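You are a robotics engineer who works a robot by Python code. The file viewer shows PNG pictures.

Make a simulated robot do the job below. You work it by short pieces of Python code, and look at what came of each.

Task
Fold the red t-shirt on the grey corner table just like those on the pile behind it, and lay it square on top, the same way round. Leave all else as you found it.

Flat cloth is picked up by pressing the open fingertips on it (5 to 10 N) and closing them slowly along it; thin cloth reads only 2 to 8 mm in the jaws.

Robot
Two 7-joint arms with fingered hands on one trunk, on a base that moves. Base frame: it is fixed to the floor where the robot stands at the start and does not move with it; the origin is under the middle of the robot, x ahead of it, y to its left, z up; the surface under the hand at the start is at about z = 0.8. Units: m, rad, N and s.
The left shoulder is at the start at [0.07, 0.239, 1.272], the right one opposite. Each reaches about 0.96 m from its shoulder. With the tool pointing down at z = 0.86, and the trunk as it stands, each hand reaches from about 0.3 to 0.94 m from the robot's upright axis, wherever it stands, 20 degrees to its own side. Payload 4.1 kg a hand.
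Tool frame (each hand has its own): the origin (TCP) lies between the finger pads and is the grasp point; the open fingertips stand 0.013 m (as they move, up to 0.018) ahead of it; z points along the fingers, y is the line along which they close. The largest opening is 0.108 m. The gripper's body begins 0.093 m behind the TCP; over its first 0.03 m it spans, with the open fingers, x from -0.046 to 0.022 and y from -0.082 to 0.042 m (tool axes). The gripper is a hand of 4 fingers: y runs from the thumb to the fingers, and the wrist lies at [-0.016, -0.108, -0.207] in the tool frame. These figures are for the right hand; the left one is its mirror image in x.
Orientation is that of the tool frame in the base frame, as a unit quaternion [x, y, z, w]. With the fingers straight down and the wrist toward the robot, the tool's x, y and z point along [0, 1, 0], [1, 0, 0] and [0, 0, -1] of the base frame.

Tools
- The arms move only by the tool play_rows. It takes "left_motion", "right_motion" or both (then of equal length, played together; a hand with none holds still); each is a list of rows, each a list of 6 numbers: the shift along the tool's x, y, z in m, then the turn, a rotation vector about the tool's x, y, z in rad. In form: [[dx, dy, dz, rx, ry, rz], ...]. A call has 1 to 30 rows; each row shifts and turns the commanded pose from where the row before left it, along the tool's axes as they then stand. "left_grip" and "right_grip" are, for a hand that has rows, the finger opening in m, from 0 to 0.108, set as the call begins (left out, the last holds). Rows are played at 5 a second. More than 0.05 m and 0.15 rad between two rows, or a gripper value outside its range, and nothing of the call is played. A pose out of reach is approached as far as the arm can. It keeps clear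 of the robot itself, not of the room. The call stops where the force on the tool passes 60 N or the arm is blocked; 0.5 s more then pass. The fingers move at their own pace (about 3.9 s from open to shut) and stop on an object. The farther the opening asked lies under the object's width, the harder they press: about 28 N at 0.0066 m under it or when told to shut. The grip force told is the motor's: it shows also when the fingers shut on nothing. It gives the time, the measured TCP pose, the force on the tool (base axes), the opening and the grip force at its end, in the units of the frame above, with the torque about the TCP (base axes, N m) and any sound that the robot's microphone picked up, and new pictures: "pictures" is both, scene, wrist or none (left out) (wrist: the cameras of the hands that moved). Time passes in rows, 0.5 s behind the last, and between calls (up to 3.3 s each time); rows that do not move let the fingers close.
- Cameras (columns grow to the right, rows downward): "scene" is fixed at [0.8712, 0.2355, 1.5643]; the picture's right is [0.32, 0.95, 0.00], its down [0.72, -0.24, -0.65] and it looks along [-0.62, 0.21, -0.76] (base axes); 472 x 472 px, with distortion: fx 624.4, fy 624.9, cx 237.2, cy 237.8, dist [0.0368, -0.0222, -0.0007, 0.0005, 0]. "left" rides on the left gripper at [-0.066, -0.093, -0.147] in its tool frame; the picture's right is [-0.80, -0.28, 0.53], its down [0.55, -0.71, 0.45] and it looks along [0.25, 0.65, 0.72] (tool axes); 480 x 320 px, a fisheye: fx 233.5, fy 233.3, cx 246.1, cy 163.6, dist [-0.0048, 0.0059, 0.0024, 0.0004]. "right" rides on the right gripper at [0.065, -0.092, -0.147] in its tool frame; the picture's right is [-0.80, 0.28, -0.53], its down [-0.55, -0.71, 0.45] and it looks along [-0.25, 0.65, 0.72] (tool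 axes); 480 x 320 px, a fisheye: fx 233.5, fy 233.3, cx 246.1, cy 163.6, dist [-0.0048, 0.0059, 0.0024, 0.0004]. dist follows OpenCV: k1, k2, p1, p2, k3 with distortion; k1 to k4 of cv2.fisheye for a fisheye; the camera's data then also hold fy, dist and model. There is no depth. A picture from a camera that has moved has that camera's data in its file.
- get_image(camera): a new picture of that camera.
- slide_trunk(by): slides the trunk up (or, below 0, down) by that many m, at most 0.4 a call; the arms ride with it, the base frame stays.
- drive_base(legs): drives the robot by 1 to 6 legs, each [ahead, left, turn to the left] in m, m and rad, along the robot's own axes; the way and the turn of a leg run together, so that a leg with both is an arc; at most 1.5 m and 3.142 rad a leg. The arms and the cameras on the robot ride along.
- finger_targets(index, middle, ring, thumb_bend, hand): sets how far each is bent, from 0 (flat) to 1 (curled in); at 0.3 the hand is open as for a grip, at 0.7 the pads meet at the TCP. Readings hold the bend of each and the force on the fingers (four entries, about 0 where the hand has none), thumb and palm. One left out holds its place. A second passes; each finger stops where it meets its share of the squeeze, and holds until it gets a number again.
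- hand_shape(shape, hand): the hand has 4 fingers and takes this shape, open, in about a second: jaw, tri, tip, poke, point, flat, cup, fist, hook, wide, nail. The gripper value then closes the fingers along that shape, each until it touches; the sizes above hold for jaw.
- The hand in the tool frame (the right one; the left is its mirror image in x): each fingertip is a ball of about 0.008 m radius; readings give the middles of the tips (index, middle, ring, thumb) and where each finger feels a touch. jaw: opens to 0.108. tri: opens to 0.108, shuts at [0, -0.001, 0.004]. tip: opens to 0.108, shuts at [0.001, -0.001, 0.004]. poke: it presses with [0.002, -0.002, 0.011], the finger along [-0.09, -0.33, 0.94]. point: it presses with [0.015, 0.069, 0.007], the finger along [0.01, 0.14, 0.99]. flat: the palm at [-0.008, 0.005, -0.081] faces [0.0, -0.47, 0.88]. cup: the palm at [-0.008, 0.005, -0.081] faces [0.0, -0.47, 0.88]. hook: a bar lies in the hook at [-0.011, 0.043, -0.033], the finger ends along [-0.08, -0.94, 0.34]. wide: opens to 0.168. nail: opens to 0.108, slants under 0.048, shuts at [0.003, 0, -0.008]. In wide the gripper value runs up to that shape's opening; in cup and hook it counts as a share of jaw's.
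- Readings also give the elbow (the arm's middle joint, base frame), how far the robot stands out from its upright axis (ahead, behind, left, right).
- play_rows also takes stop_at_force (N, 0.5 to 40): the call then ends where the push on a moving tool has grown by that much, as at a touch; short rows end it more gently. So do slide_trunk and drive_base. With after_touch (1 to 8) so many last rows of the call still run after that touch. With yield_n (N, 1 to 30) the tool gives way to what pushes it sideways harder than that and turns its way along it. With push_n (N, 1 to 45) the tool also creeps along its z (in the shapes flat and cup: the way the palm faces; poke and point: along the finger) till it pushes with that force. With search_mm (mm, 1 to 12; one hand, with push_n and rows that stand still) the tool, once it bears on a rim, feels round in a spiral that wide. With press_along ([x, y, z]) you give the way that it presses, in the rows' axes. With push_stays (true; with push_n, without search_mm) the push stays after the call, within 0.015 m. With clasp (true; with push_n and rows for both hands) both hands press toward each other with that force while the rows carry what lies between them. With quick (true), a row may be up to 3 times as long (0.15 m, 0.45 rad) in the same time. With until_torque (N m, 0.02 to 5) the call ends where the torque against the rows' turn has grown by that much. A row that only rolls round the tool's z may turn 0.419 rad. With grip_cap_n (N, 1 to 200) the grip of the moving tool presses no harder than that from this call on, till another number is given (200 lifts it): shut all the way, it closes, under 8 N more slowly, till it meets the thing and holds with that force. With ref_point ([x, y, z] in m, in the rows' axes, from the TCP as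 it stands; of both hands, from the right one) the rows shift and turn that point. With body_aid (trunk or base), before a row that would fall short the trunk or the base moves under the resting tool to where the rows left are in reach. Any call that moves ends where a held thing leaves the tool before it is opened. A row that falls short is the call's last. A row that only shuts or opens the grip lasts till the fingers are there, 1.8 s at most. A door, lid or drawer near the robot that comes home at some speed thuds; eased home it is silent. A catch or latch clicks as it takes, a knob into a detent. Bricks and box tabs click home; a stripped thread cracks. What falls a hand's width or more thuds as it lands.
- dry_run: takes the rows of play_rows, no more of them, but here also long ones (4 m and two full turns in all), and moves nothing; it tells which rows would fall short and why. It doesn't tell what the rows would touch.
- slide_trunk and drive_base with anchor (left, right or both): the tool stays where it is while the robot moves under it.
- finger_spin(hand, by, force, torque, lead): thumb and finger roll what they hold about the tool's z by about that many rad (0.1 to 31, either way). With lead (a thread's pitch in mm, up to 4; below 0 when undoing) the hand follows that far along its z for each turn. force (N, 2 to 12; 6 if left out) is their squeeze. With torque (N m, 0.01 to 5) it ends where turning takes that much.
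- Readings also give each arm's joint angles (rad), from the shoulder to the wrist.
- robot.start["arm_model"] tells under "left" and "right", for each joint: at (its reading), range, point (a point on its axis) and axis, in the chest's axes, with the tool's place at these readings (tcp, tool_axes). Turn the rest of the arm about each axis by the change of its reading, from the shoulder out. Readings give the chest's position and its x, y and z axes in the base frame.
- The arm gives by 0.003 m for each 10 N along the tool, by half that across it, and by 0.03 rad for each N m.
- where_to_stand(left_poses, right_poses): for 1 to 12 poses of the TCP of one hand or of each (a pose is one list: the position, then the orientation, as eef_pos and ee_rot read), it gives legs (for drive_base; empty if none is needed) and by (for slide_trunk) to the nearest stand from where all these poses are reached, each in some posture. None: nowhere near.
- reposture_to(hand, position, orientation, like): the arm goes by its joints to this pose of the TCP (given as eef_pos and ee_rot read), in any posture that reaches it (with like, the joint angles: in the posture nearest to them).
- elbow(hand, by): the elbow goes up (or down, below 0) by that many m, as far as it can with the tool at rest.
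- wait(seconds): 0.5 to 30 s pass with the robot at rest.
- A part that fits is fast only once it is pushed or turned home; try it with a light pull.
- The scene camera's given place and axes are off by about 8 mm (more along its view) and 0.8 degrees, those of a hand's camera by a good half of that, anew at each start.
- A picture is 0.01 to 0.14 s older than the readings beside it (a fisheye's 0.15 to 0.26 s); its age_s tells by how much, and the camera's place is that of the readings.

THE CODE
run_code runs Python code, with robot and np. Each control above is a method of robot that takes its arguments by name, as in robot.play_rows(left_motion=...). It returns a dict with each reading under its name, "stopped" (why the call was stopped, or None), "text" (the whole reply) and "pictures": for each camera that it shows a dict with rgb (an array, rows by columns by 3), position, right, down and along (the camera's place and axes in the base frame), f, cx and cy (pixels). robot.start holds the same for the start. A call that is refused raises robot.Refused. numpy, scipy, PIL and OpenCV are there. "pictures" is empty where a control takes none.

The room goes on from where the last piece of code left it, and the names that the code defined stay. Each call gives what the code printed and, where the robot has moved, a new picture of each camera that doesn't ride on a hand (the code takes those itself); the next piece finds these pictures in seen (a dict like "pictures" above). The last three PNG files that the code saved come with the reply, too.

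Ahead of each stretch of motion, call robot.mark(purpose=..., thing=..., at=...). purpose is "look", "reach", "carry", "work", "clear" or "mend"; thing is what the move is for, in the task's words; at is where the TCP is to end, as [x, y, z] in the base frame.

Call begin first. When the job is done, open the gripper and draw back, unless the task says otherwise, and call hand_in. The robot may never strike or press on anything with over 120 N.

Request:
begin()

```text
The code runs in /workdir/runs/start0.
clock: 0.0
left_eef_pos: [0.4518, 0.5196, 1.0573]
left_ee_rot: [0.707, 0.707, -0.002, 0.001]
left_contact_force: [0.0, 0.0, 0.0]
left_torque: [0.0, 0.0, 0.0]
left_width: 0.1076
left_finger_force: 0.0
left_shape: jaw
left_bend: [0.3, 0.3, 0.3, 0.3]
left_finger forces: [0.0, 0.0, 0.1, 0.0, 0.1, 0.0]
left_fingertips: [[-0.0089, 0.0609, 0.0042], [0.0102, 0.0613, 0.0038], [0.0275, 0.0609, 0.0001], [0.0064, -0.0617, 0.0018]]
left_joint angles: [0.002, 0.822, 0.518, 2.321, 0.967, -1.772, 0.262]
left_elbow: [0.098, 0.5299, 1.023]
right_eef_pos: [0.5611, 0.0376, 1.0496]
right_ee_rot: [0.707, 0.707, -0.001, 0.0]
right_contact_force: [0.0, 0.0, 0.0]
right_torque: [0.0, 0.0, 0.0]
right_width: 0.1078
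right_finger_force: 0.2
right_shape: jaw
right_bend: [0.3, 0.3, 0.3, 0.3]
right_finger forces: [0.0, 0.1, 0.0, 0.0, 0.0, 0.0]
right_fingertips: [[0.009, 0.061, 0.0039], [-0.0103, 0.062, 0.004], [-0.0277, 0.0618, -0.0001], [-0.0071, -0.061, 0.003]]
right_joint angles: [1.478, 0.572, -1.234, 1.854, -2.217, 1.587, -1.588]
right_elbow: [0.468, -0.312, 1.29]
trunk travel left (down, up): [-0.779, 0.161]
robot x, y, heading: [0.0006, -0.0024, 0.003]
stands out: [0.64, 0.29, 0.61, 0.36]
chest position: [0.0043, 0.0023, 1.2718]
chest axes: [[1.0, 0.0, -0.0034], [0.0, 1.0, -0.0018], [0.0034, 0.0018, 1.0]]
at 0 s; pictures: scene
```

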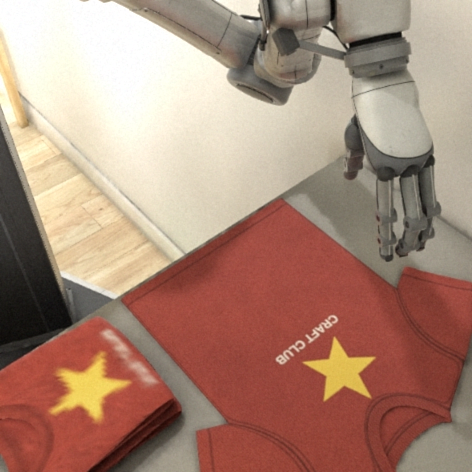

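```python
from PIL import Image
import cv2, json
print(robot.start.keys())
P={}
for c in ['scene','left','right']:
    r=robot.get_image(camera=c)
    p=r['pictures'][c]; P[c]=p
    print(c,{k:v for k,v in p.items() if k!='rgb'})
    im=Image.fromarray(p['rgb']); im.resize((im.width*2,im.height*2),Image.LANCZOS).save(f'{c}0.png')
print(robot.start['arm_model'])
```

```text
dict_keys(['stopped', 'text', 'clock', 'left_eef_pos', 'left_ee_rot', 'left_contact_force', 'left_torque', 'left_width', 'left_finger_force', 'left_shape', 'left_bend', 'left_finger forces', 'left_fingertips', 'left_joint angles', 'left_elbow', 'right_eef_pos', 'right_ee_rot', 'right_contact_force', 'right_torque', 'right_width', 'right_finger_force', 'right_shape', 'right_bend', 'right_finger forces', 'right_fingertips', 'right_joint angles', 'right_elbow', 'trunk travel left (down, up)', 'robot x, y, heading', 'stands out', 'chest position', 'chest axes', 'pictures', 'arm_model'])
scene {'position': array([0.8712, 0.2355, 1.5643]), 'right': array([0.3195, 0.9476, 0.    ]), 'down': array([ 0.7204, -0.2429, -0.6496]), 'along': array([-0.6155,  0.2076, -0.7603]), 'f': 624.4, 'cx': 237.2, 'cy': 237.8, 'fy': 624.9, 'dist': array([ 0.0368, -0.0222, -0.0007,  0.0005,  0.    ]), 'model': 'radial', 'age_s': 0.096}
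left {'position': array([0.359 , 0.4541, 1.2049]), 'right': array([-0.2834, -0.7997, -0.5293]), 'down': array([-0.7061,  0.5475, -0.4491]), 'along': array([ 0.6489,  0.2465, -0.7199]), 'f': 233.5, 'cx': 246.1, 'cy': 163.6, 'fy': 233.3, 'dist': array([-0.0048,  0.0059,  0.0024,  0.0004]), 'model': 'fisheye', 'age_s': 0.197}
right {'position': array([0.4684, 0.1049, 1.1967]), 'right': array([ 0.2828, -0.7972,  0.5334]), 'down': array([-0.7069, -0.5491, -0.4458]), 'along': array([ 0.6483, -0.2509, -0.7188]), 'f': 233.5, 'cx': 246.1, 'cy': 163.6, 'fy': 233.3, 'dist': array([-0.0048,  0.0059,  0.0024,  0.0004]), 'model': 'fisheye', 'age_s': 0.227}
{'left': {'at': [0.00227, 0.8224, 0.51871, 2.32059, 0.96726, -1.77203, 0.26232], 'range': [[-1.15192, 2.96706], [-0.40143, 2.56563], [-2.56563, 2.56563], [0.03491, 2.51327], [-2.86234, 2.86234], [-2.00713, 2.00713], [-3.00197, 3.00197]], 'point': [[0.0657, 0.1634, 0.0008], [0.0658, 0.237, 0.0009], [0.0662, 0.3213, -0.0771], [0.0947, 0.5286, -0.2474], [0.1801, 0.5259, -0.1778], [0.3353, 0.5318, -0.003], [0.3686, 0.5319, -0.0468]], 'axis': [[0.001, -0.9548, -0.2972], [1.0, -0.0007, 0.0055], [-0.0042, -0.734, 0.6791], [0.4989, -0.5901, -0.6347], [-0.6313, 0.2543, -0.7326], [-0.2057, -0.9658, -0.1579], [-0.6064, -0.0009, 0.7951]], 'slides': [False, False, False, False, False, False, False], 'tcp': [0.4447, 0.5158, -0.2094], 'tool_axes': [[-0.0005, 1.0, 0.0007], [1.0, 0.0005, 0.0058], [0.0058, 0.0007, -1.0]]}, 'right': {'at': [1.47917, 0.57247, -1.23395, 1.85302, -2.21657, 1.58685, -1.5886], 'range': [[-1.15192, 2.96706], [-0.40143, 2.56563], [-2.56563, 2.56563], [0.03491, 2.51327], [-2.86234, 2.86234], [-2.00713, 2.00713], [-3.00197, 3.00197]], 'point': [[0.0657, -0.1679, 0.0002], [0.0873, -0.2357, 0.0191], [0.1975, -0.2682, 0.0188], [0.4634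, -0.3139, 0.0191], [0.4955, -0.2085, 0.022], [0.4447, 0.0172, -0.0117], [0.4781, 0.0173, -0.0554]], 'axis': [[-0.001, -0.9559, 0.2938], [-0.0884, -0.2926, -0.9522], [0.9591, -0.2832, -0.002], [-0.0055, -0.0257, 0.9997], [0.0049, 0.9997, 0.0258], [-0.7953, 0.0195, -0.6059], [0.606, 0.0016, -0.7955]], 'slides': [False, False, False, False, False, False, False], 'tcp': [0.5541, 0.0338, -0.218], 'tool_axes': [[0.0003, 1.0, 0.0023], [1.0, -0.0004, 0.0052], [0.0052, 0.0023, -1.0]]}}
at 0 s; pictures: scene0.png, left0.png, right0.png
```

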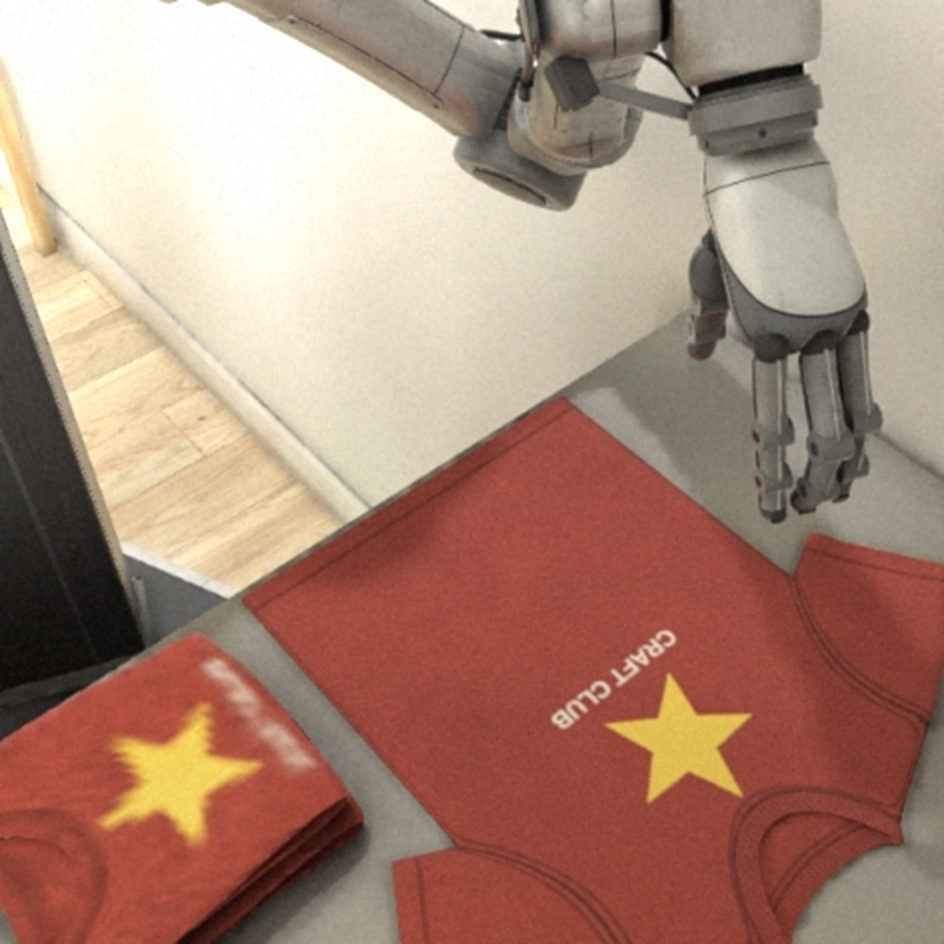

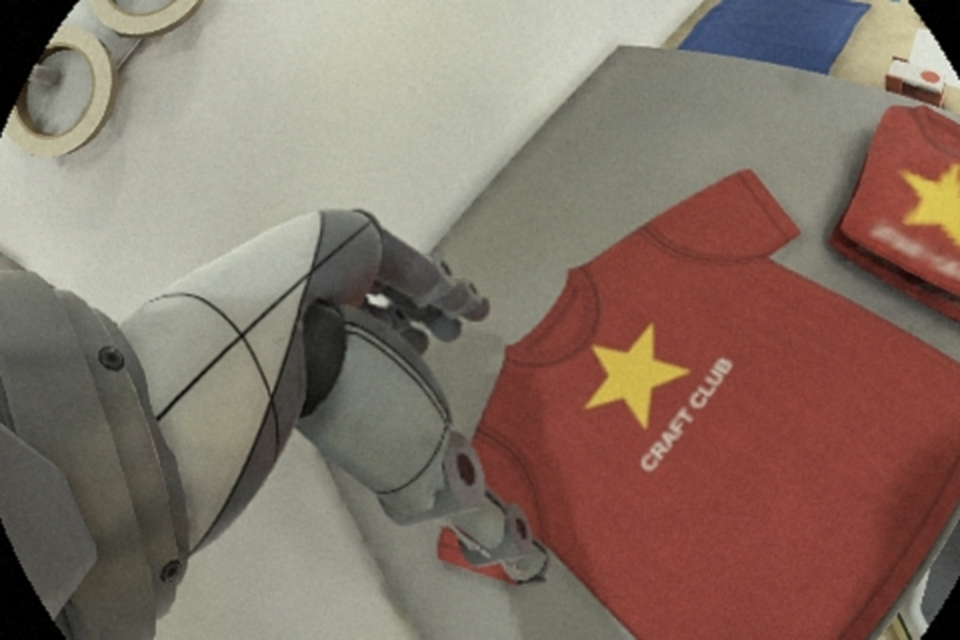

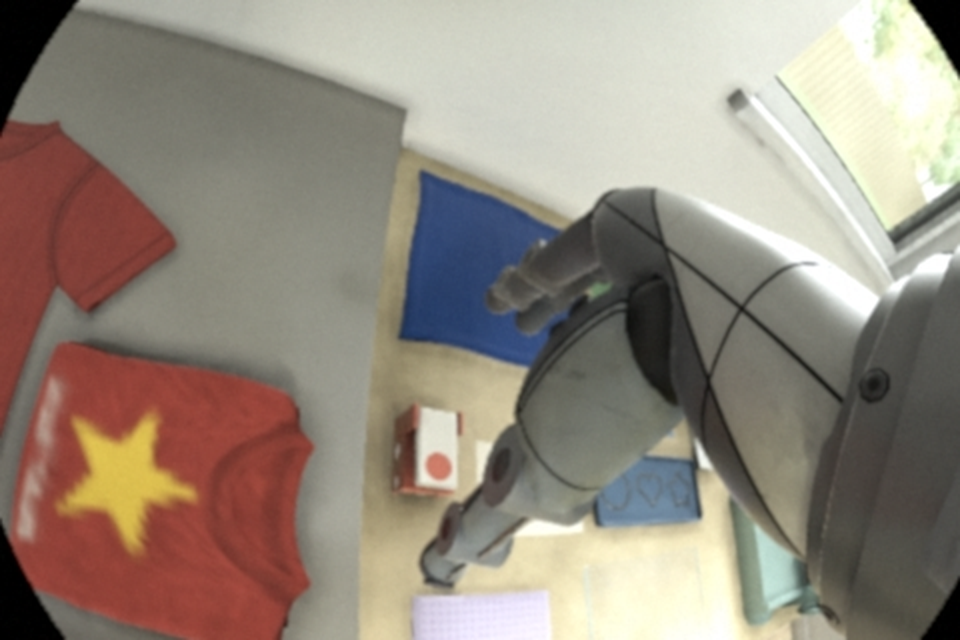

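```python
def proj(p,X):
    X=np.asarray(X,float); d=X-p['position']
    x=d@p['right']; y=d@p['down']; z=d@p['along']
    k=p['dist']
    if p['model']=='fisheye':
        r=np.hypot(x,y); th=np.arctan2(r,z)
        td=th*(1+k[0]*th**2+k[1]*th**4+k[2]*th**6+k[3]*th**8)
        s=td/np.maximum(r,1e-9)
        return np.stack([p['f']*x*s+p['cx'],p['fy']*y*s+p['cy']],-1)
    a=x/z;b=y/z;r2=a*a+b*b
    rad=1+k[0]*r2+k[1]*r2**2+k[4]*r2**3
    a2=a*rad+2*k[2]*a*b+k[3]*(r2+2*a*a); b2=b*rad+k[2]*(r2+2*b*b)+2*k[3]*a*b
    uv=np.stack([p['f']*a2+p['cx'],p['fy']*b2+p['cy']],-1)
    uv[(z<=0)|(r2>1.5)]=-1e4
    return uv
def ray(p,u,v):
    K=np.array([[p['f'],0,p['cx']],[0,p['fy'],p['cy']],[0,0,1]])
    if p['model']=='fisheye':
        a=(u-p['cx'])/p['f']; b=(v-p['cy'])/p['fy']; td=np.hypot(a,b); th=td;k=p['dist']
        for i in range(20): th=td/(1+k[0]*th**2+k[1]*th**4+k[2]*th**6+k[3]*th**8)
        c=np.array([a/max(td,1e-9)*np.sin(th),b/max(td,1e-9)*np.sin(th),np.cos(th)])
    else:
        q=cv2.undistortPoints(np.array([[[u,v]]],float),K,np.array(p['dist']))[0,0]; c=np.array([q[0],q[1],1])
    d=c[0]*p['right']+c[1]*p['down']+c[2]*p['along']
    return d/np.linalg.norm(d)
def hit(p,u,v,z):
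    d=ray(p,u,v); return p['position']+d*(z-p['position'][2])/d[2]
def tri(obs):
    A=np.zeros((3,3));b=np.zeros(3)
    for p,u,v in obs:
        d=ray(p,u,v);M=np.eye(3)-np.outer(d,d);A+=M;b+=M@p['position']
    X=np.linalg.solve(A,b)
    return X,[np.round(proj(p,X[None])[0]-[u,v],1) for p,u,v in obs]
def ortho(p,z=0.8,xr=(0.1,1.1),yr=(-0.3,0.9),s=900,grid=0.1,name=None):
    # up = +x, left = +y
    H=int((xr[1]-xr[0])*s);W=int((yr[1]-yr[0])*s)
    xs=xr[1]-(np.arange(H)+.5)/s; ys=yr[1]-(np.arange(W)+.5)/s
    X=np.stack(np.broadcast_arrays(xs[:,None],ys[None,:],z),-1).astype(float)
    uv=proj(p,X).astype(np.float32)
    im=cv2.remap(p['rgb'],uv[...,0],uv[...,1],cv2.INTER_CUBIC)
    im=np.ascontiguousarray(im)
    if grid:
        ov=im.copy()
        for x in np.arange(np.ceil(xr[0]/grid-1e-6)*grid,xr[1],grid):
            r=int((xr[1]-x)*s); cv2.line(ov,(0,r),(W,r),(0,255,255),1)
        for y in np.arange(np.ceil(yr[0]/grid-1e-6)*grid,yr[1],grid):
            c=int((yr[1]-y)*s); cv2.line(ov,(c,0),(c,H),(0,255,255),1)
        im=cv2.addWeighted(im,0.7,ov,0.3,0)
        for x in np.arange(np.ceil(xr[0]/grid-1e-6)*grid,xr[1],grid):
            r=int((xr[1]-x)*s); cv2.putText(im,f'{x:.2f}',(2,r-2),0,0.4,(0,255,255),1)
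        for y in np.arange(np.ceil(yr[0]/grid-1e-6)*grid,yr[1],grid):
            c=int((yr[1]-y)*s); cv2.putText(im,f'{y:.2f}',(c+2,12),0,0.4,(0,255,255),1)
    if name: Image.fromarray(im).save(name)
    return im
for c in P: ortho(P[c],name=f'o_{c}.png')
```

```text
at 0 s; pictures: o_scene.png, o_left.png, o_right.png
```

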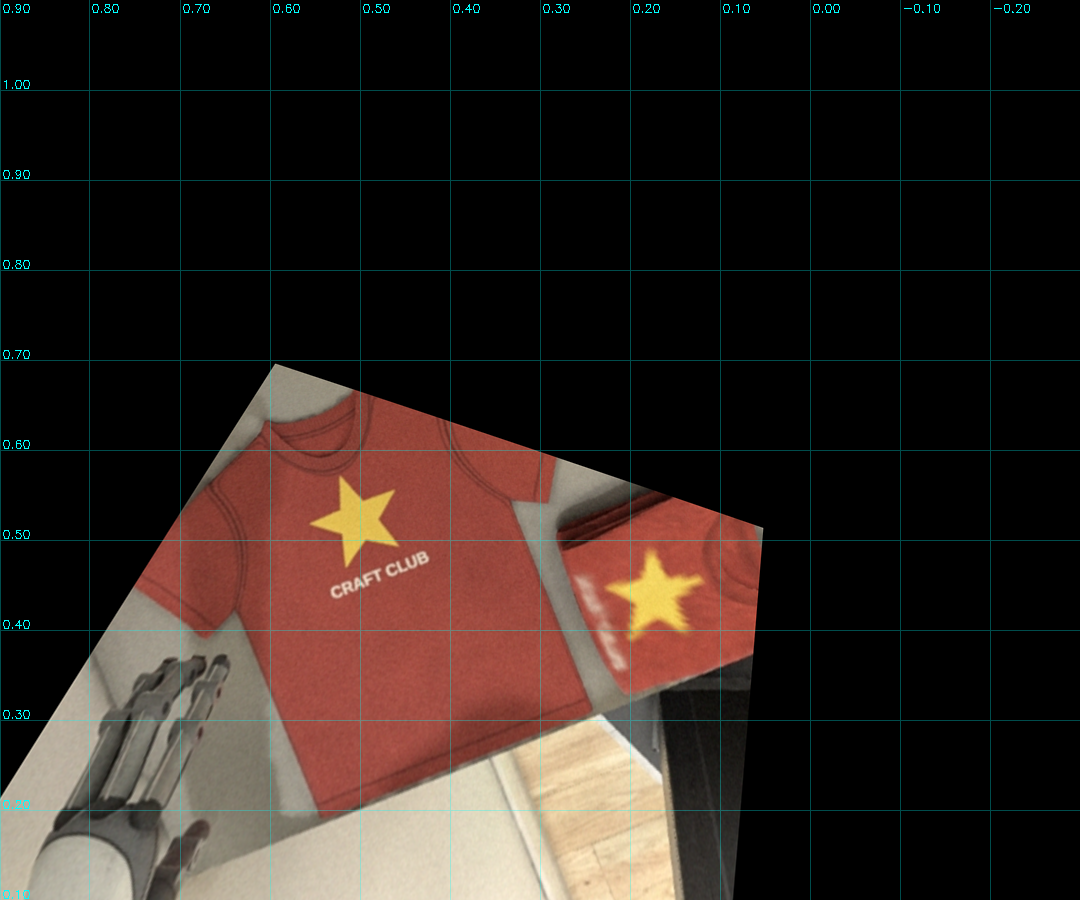

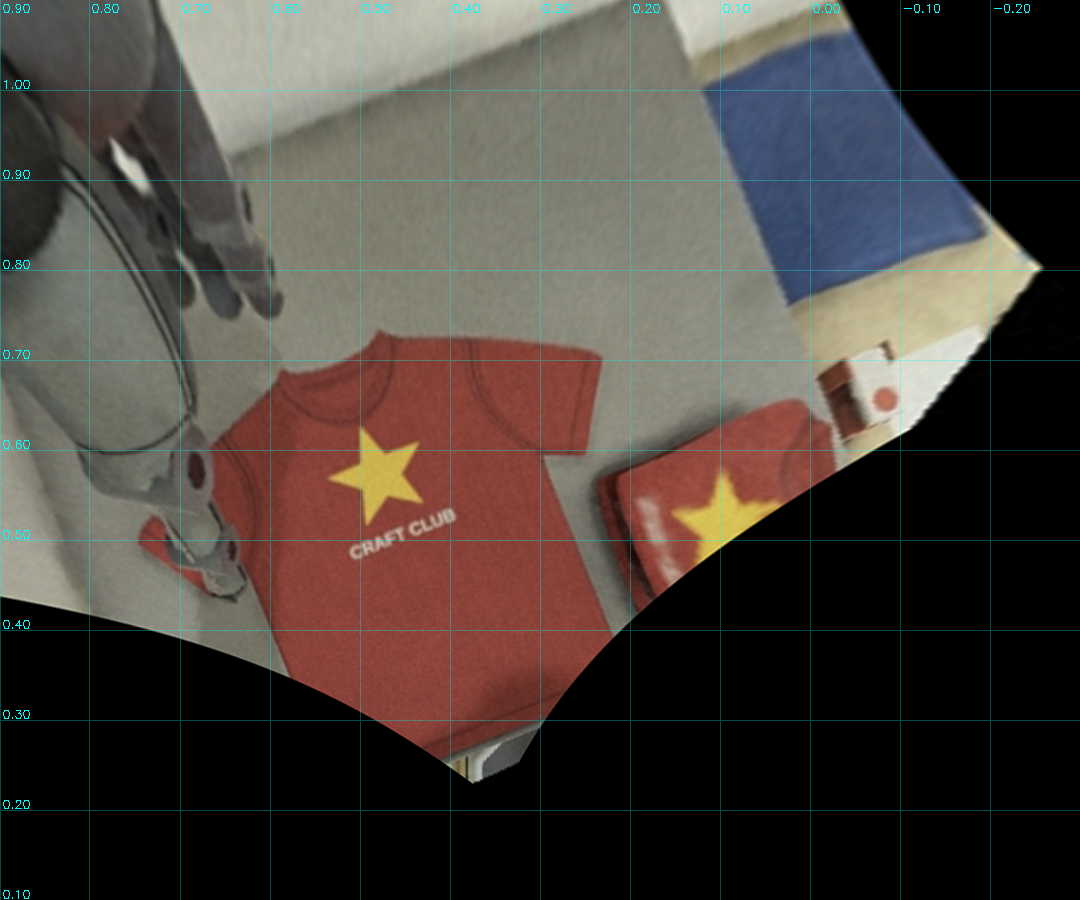

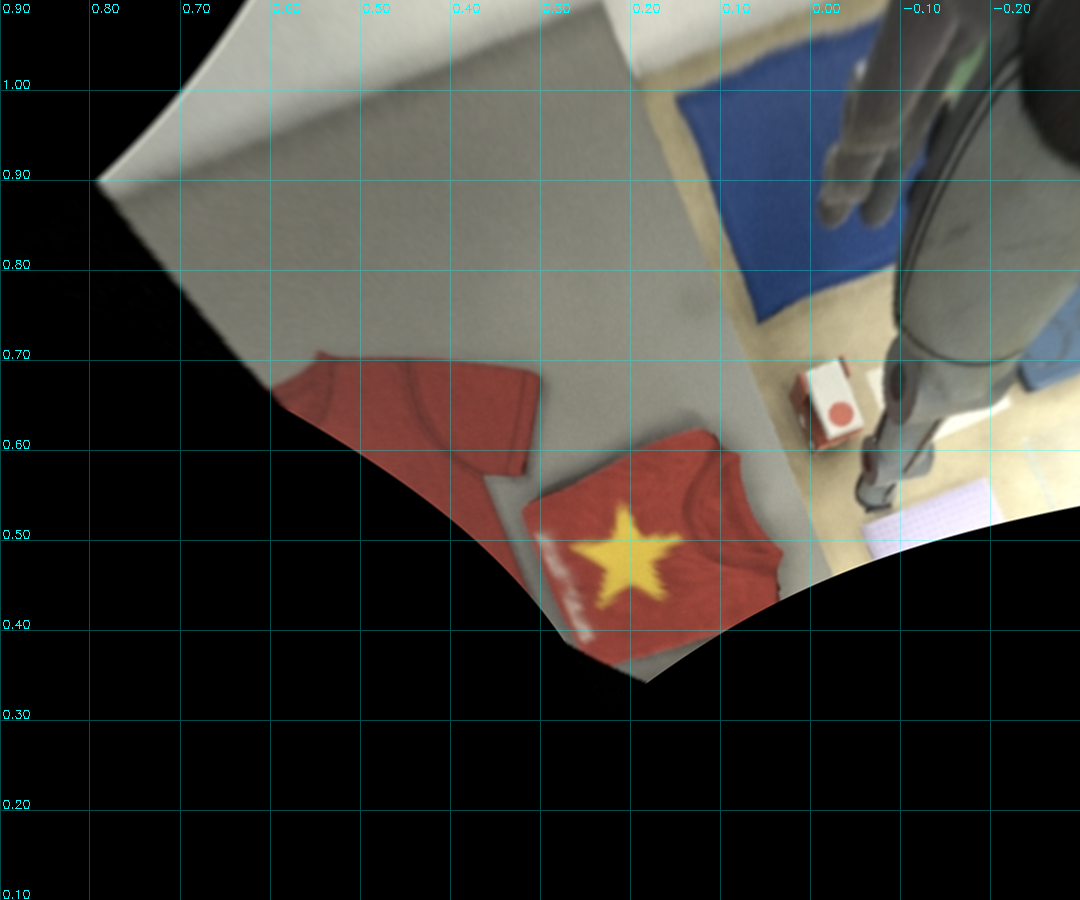

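```python
S,L,R=P['scene'],P['left'],P['right']
def o(p,u,v): return (p,(u-0.5)/2,(v-0.5)/2)
pts={
'star top':[o(S,742,797),o(L,592,345)],
'star r':[o(S,648,802),o(L,654,324)],
'star lr':[o(S,605,725),o(L,690,372)],
'star ll':[o(S,669,673),o(L,645,428)],
'star l':[o(S,752,714),o(L,585,408)],
'sl top':[o(L,750,169),o(R,176,243)],
'sl bot':[o(L,800,233),o(R,88,311),o(S,393,861)],
'armpit':[o(L,770,257),o(R,57,287),o(S,455,847)],
'collar r':[o(L,572,268),o(R,57,122)],
'collar l':[o(L,505,346),o(S,902,843)],
'pile star top':[o(S,100,826),o(R,197,494)],
'pile star a':[o(S,196,846),o(R,156,410),o(L,950,165)],
'pile star b':[o(S,262,765),o(R,70,415),o(L,900,172)],
'pile star c':[o(S,208,703),o(R,57,513)],
'pile star d':[o(S,110,745),o(R,135,555)],
'pile corner':[o(S,350,797),o(R,60,345),o(L,838,230)],
'table corner':[o(L,618,45),o(R,406,110)],
}
for k,v in pts.items():
    X,e=tri(v); print(k,np.round(X,3),e)
for c,box in [('scene',(0,290,220,472)),('left',(390,30,480,180)),('right',(0,150,190,320))]:
    im=Image.fromarray(P[c]['rgb']).crop(box); im.resize((im.width*5,im.height*5),Image.BICUBIC).save(f'c_{c}.png')
```

```text
star top [0.592 0.497 0.854] [array([-3.6,  0.7]), array([-2.4,  0.6])]
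star r [0.576 0.441 0.853] [array([-4.3,  0.3]), array([-2.9,  0.7])]
star lr [0.518 0.438 0.852] [array([-3.5,  0.1]), array([-2.7,  0.6])]
star ll [0.497 0.492 0.854] [array([-3.3,  0.5]), array([-2.7,  0.6])]
star l [0.542 0.529 0.853] [array([-3.7,  0.9]), array([-2.7,  0.6])]
sl top [0.646 0.267 0.866] [array([-0.2, -0.2]), array([-0.1,  0.3])]
sl bot [0.561 0.285 0.858] [array([-2.2,  1.4]), array([ 2. , -0.7]), array([-3.2, -3.2])]
armpit [0.561 0.323 0.855] [array([-2.7,  1.9]), array([ 3.1, -1. ]), array([-3.7, -4.5])]
collar r [0.668 0.471 0.867] [array([0.3, 0.3]), array([ 0.2, -0.5])]
collar l [0.649 0.574 0.852] [array([-2.1,  0.5]), array([-3.5,  1.2])]
pile star top [0.498 0.133 0.878] [array([ 1.9, -1.3]), array([1.8, 0.4])]
pile star a [0.518 0.173 0.904] [array([-13.2, -16.7]), array([3.3, 7.8]), array([-17.3,  -0.1])]
pile star b [0.502 0.221 0.923] [array([-9.5, -9.1]), array([  6.6, -12.6]), array([-0.3,  7.7])]
pile star c [0.432 0.207 0.871] [array([ 1.5, -2. ]), array([2.1, 0.1])]
pile star d [0.442 0.147 0.873] [array([ 3.3, -3. ]), array([3.8, 0.4])]
pile corner [0.525 0.271 0.884] [array([-2.9, -4.4]), array([ 3.4, -2.3]), array([-1.4,  2.4])]
table corner [1.004 0.213 0.86 ] [array([0.2, 0.2]), array([ 0.1, -0.3])]
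at 0 s; pictures: c_scene.png, c_left.png, c_right.png
```

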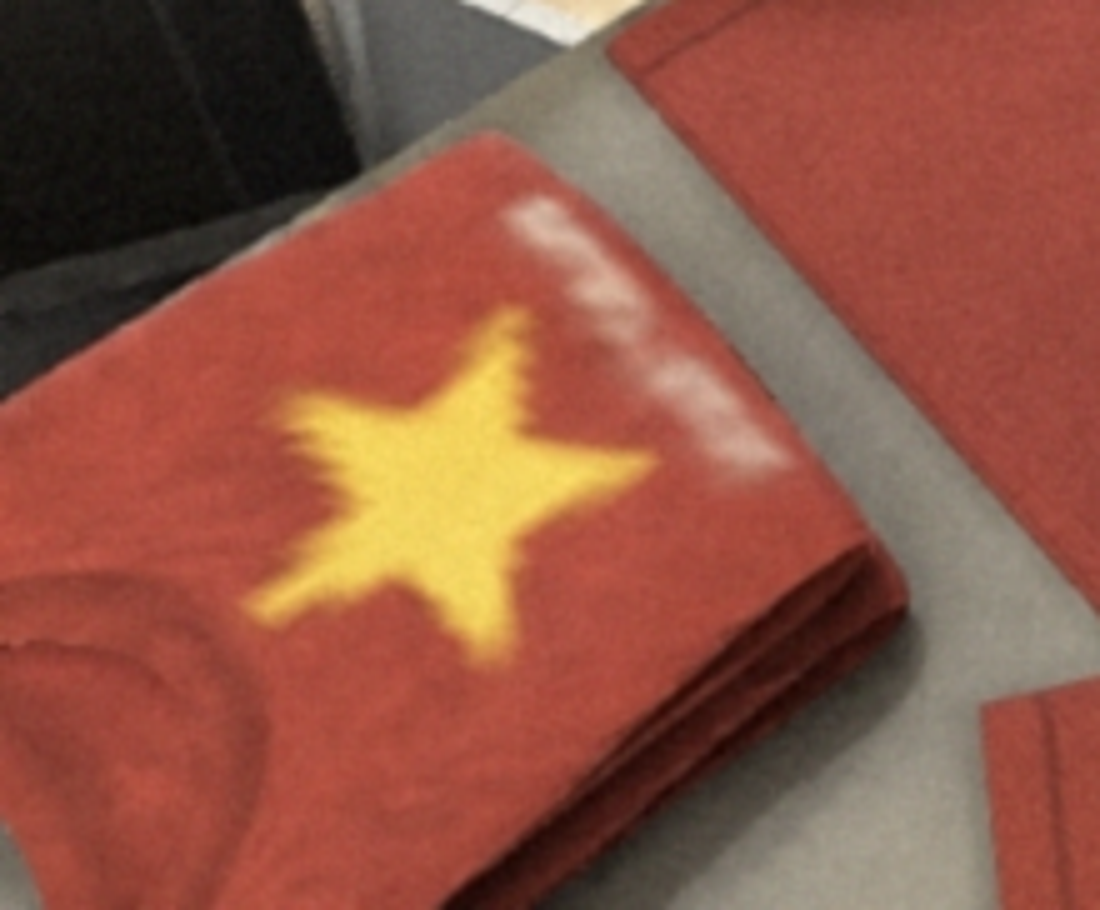

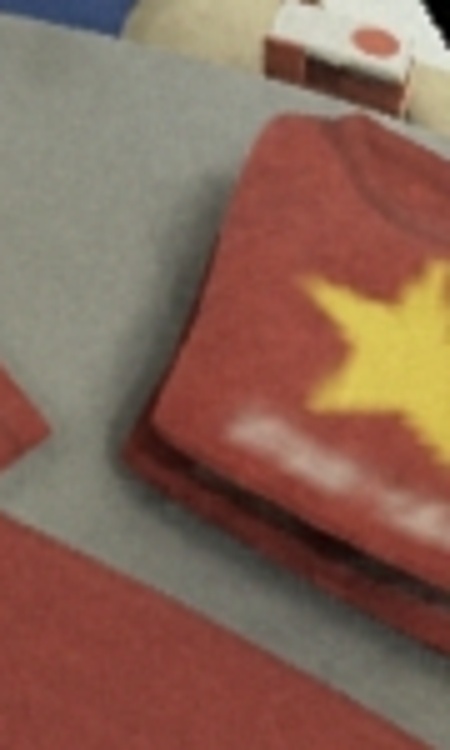

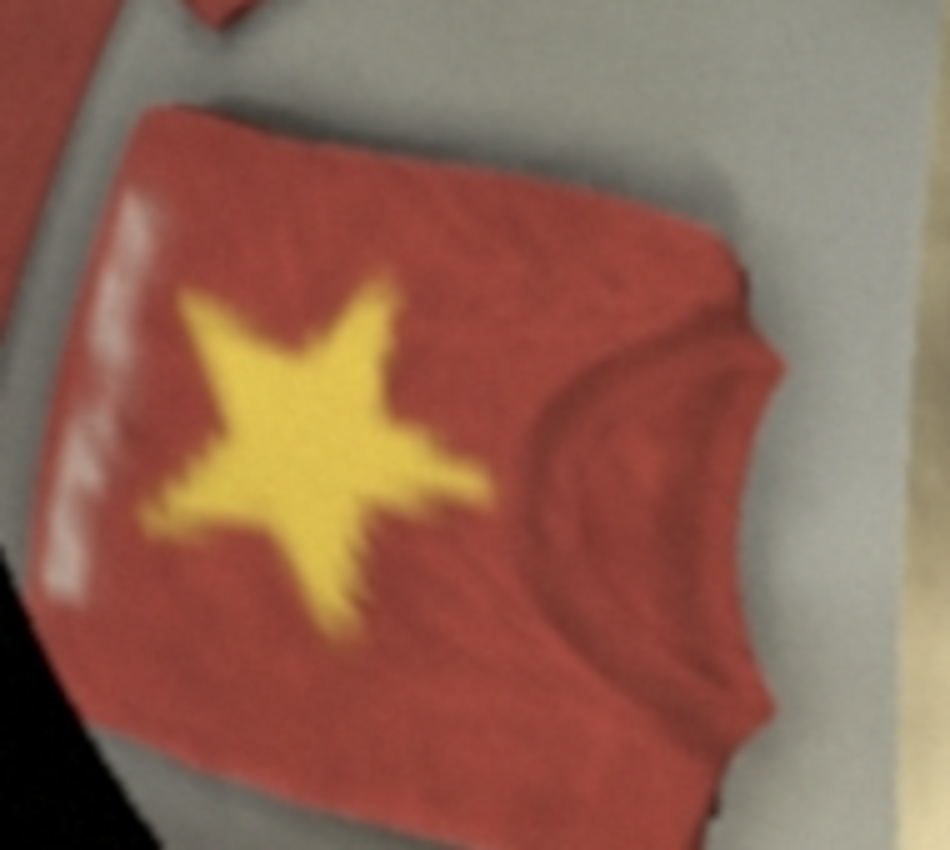

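```python
from scipy.spatial.transform import Rotation as Rot
from scipy.optimize import least_squares
def adj(p,x):
    q=dict(p); Rm=Rot.from_rotvec(x[3:6]).as_matrix()
    q['position']=p['position']+x[:3]
    for k in ['right','down','along']: q[k]=Rm@p[k]
    return q
flat={k:v for k,v in pts.items() if not k.startswith('pile')}
names={id(S):0,id(L):1,id(R):2}
X0=np.array([tri(v)[0][:2] for v in flat.values()])
def res(x):
    cams=[adj(S,x[0:6]),adj(L,x[6:12]),adj(R,x[12:18])]; z=x[18]; XY=x[19:].reshape(-1,2)
    r=[]
    for (k,v),xy in zip(flat.items(),XY):
        for p,u,w in v:
            r+=list((proj(cams[names[id(p)]],np.array([[*xy,z]]))[0]-[u,w])/0.7)
    r+=list(x[0:3]/0.006)+list(x[3:6]/0.009)
    for i in (6,12): r+=list(x[i:i+3]/0.003)+list(x[i+3:i+6]/0.005)
    return np.array(r)
sol=least_squares(res,np.r_[np.zeros(18),0.86,X0.ravel()])
print(np.round(sol.x[:19],4),sol.cost)
cS,cL,cR=sol.x[0:6],sol.x[6:12],sol.x[12:18]
S1,L1,R1=adj(S,cS),adj(L,cL),adj(R,cR); ZT=sol.x[18]
for k,xy in zip(flat,sol.x[19:].reshape(-1,2)): print(k,np.round(xy,3))
hr=hit(S1,243/2,602/2,ZT); hl=hit(S1,565/2,396/2,ZT); print(hr,hl,np.linalg.norm(hr-hl))
d=hl-hr; TH=np.arctan2(-d[0],d[1]); print(np.degrees(TH))
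U=np.array([np.cos(TH),np.sin(TH),0]);V=np.array([-np.sin(TH),np.cos(TH),0])
def T2B(u,v,z): return u*U+v*V+np.array([0,0,z])
def B2T(X): X=np.asarray(X); return np.array([X@U,X@V,X[2]])
def orthoT(p,z=None,ur=(0.3,1.1),vr=(-0.25,0.75),s=1000,grid=0.05,name=None):
    z=ZT if z is None else z
    H=int((ur[1]-ur[0])*s);W=int((vr[1]-vr[0])*s)
    us=ur[1]-(np.arange(H)+.5)/s; vs=vr[1]-(np.arange(W)+.5)/s
    X=us[:,None,None]*U+vs[None,:,None]*V+np.array([0,0,z])
    uv=proj(p,X).astype(np.float32)
    im=np.ascontiguousarray(cv2.remap(p['rgb'],uv[...,0],uv[...,1],cv2.INTER_CUBIC))
    if grid:
        ov=im.copy()
        gu=np.arange(np.ceil(ur[0]/grid-1e-6)*grid,ur[1],grid); gv=np.arange(np.ceil(vr[0]/grid-1e-6)*grid,vr[1],grid)
        for x in gu: r=int((ur[1]-x)*s); cv2.line(ov,(0,r),(W,r),(0,255,255),1)
        for y in gv: c=int((vr[1]-y)*s); cv2.line(ov,(c,0),(c,H),(0,255,255),1)
        im=cv2.addWeighted(im,0.75,ov,0.25,0)
        for x in gu: cv2.putText(im,f'{x:.2f}',(2,int((ur[1]-x)*s)-2),0,0.38,(0,255,255),1)
        for y in gv: cv2.putText(im,f'{y:.2f}',(int((vr[1]-y)*s)+2,12),0,0.38,(0,255,255),1)
    if name: Image.fromarray(im).save(name)
    return im
orthoT(S1,name='t_s.png');orthoT(L1,name='t_l.png');orthoT(R1,z=ZT+0.03,name='t_r.png');
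```

```text
[-5.100e-03 -1.100e-03 -2.000e-03 -3.500e-03  6.000e-03  2.000e-03
 -3.000e-04  1.900e-03  8.000e-04  9.000e-04 -1.100e-03  8.000e-04
  1.600e-03 -1.700e-03 -3.000e-04 -1.300e-03 -3.500e-03 -1.300e-03
  8.605e-01] 10.441793590629736
star top [0.586 0.495]
star r [0.571 0.439]
star lr [0.514 0.436]
star ll [0.493 0.489]
star l [0.537 0.526]
sl top [0.652 0.267]
sl bot [0.559 0.283]
armpit [0.56 0.32]
collar r [0.675 0.474]
collar l [0.642 0.57 ]
table corner [1.009 0.212]
[0.34827112 0.23747883 0.86048727] [0.23594538 0.5166221  0.86048727] 0.3008953982709366
21.91958570721846
at 0 s; pictures: t_s.png, t_l.png, t_r.png
```

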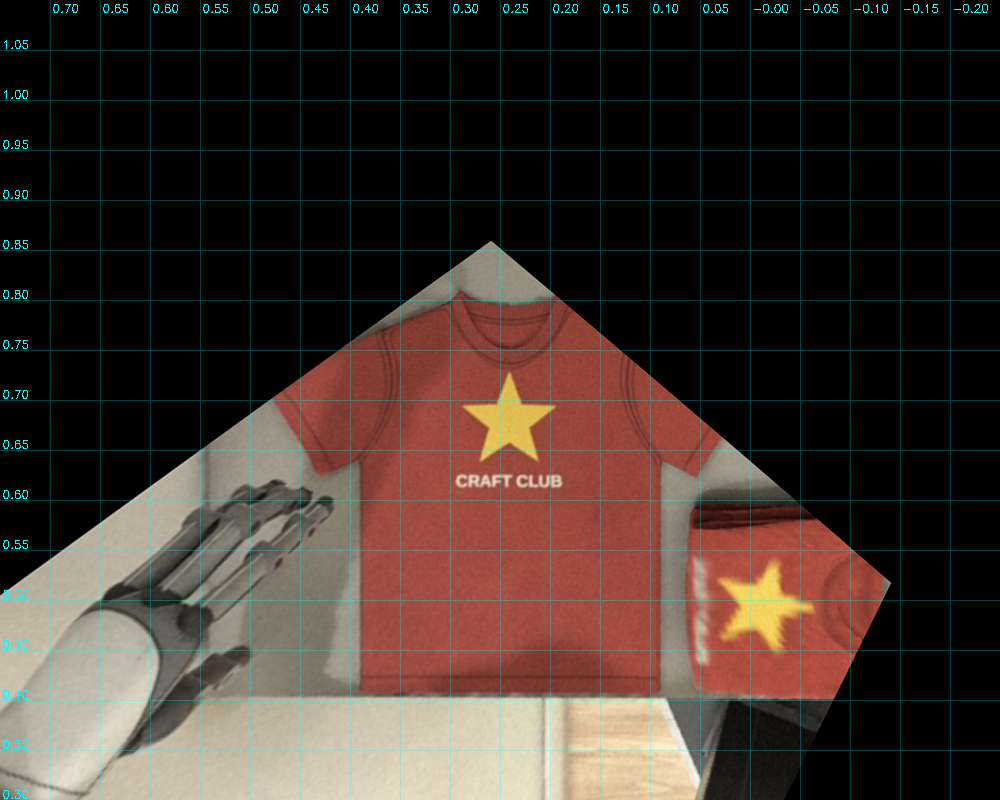

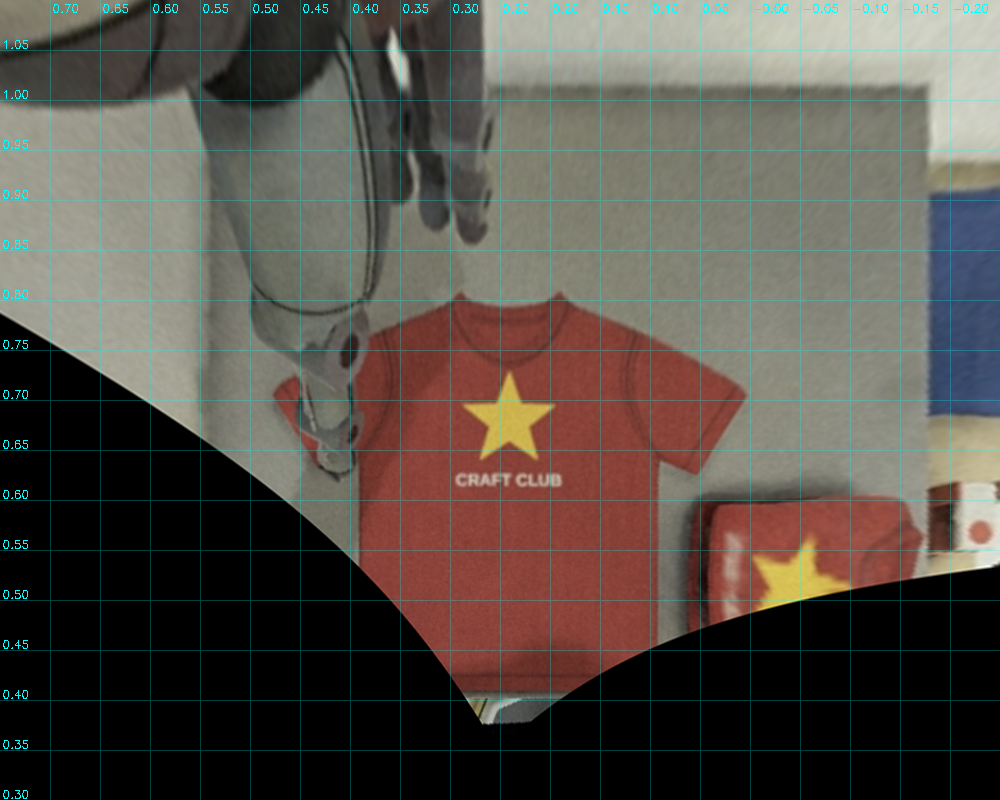

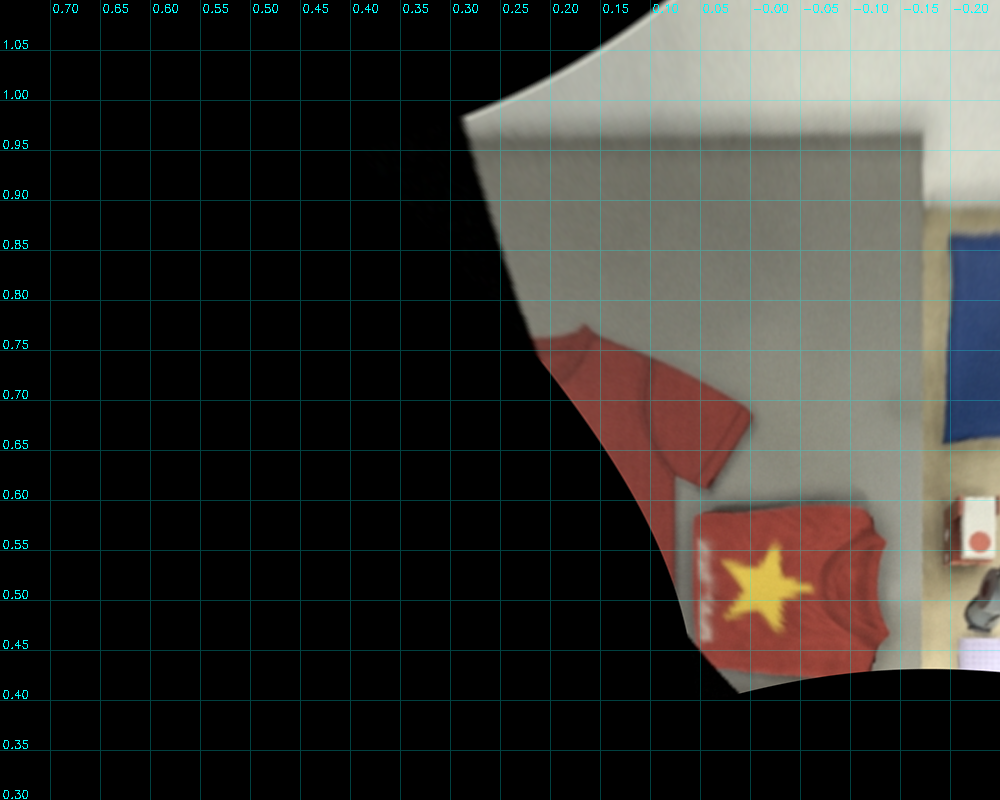

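```python
def avg(c,n=8):
    ims=[robot.get_image(camera=c)['pictures'][c] for i in range(n)]
    p=dict(ims[-1]); p['rgb']=np.mean([i['rgb'].astype(float) for i in ims],0).round().astype(np.uint8); return p
def crop(p,box,k,name,gamma=1.0):
    a=(255*(p['rgb']/255.)**gamma).astype(np.uint8)
    im=Image.fromarray(a).crop(box); im.resize((int(im.width*k),int(im.height*k)),Image.BICUBIC).save(name)
Sa=avg('scene');La=avg('left');Ra=avg('right')
crop(Sa,(340,330,472,472),7,'a.png',0.8)
crop(Sa,(0,170,300,472),3.3,'b.png',0.6)
crop(La,(330,30,480,320),3.5,'c.png',0.7)
```

```text
at 0 s; pictures: a.png, b.png, c.png
```

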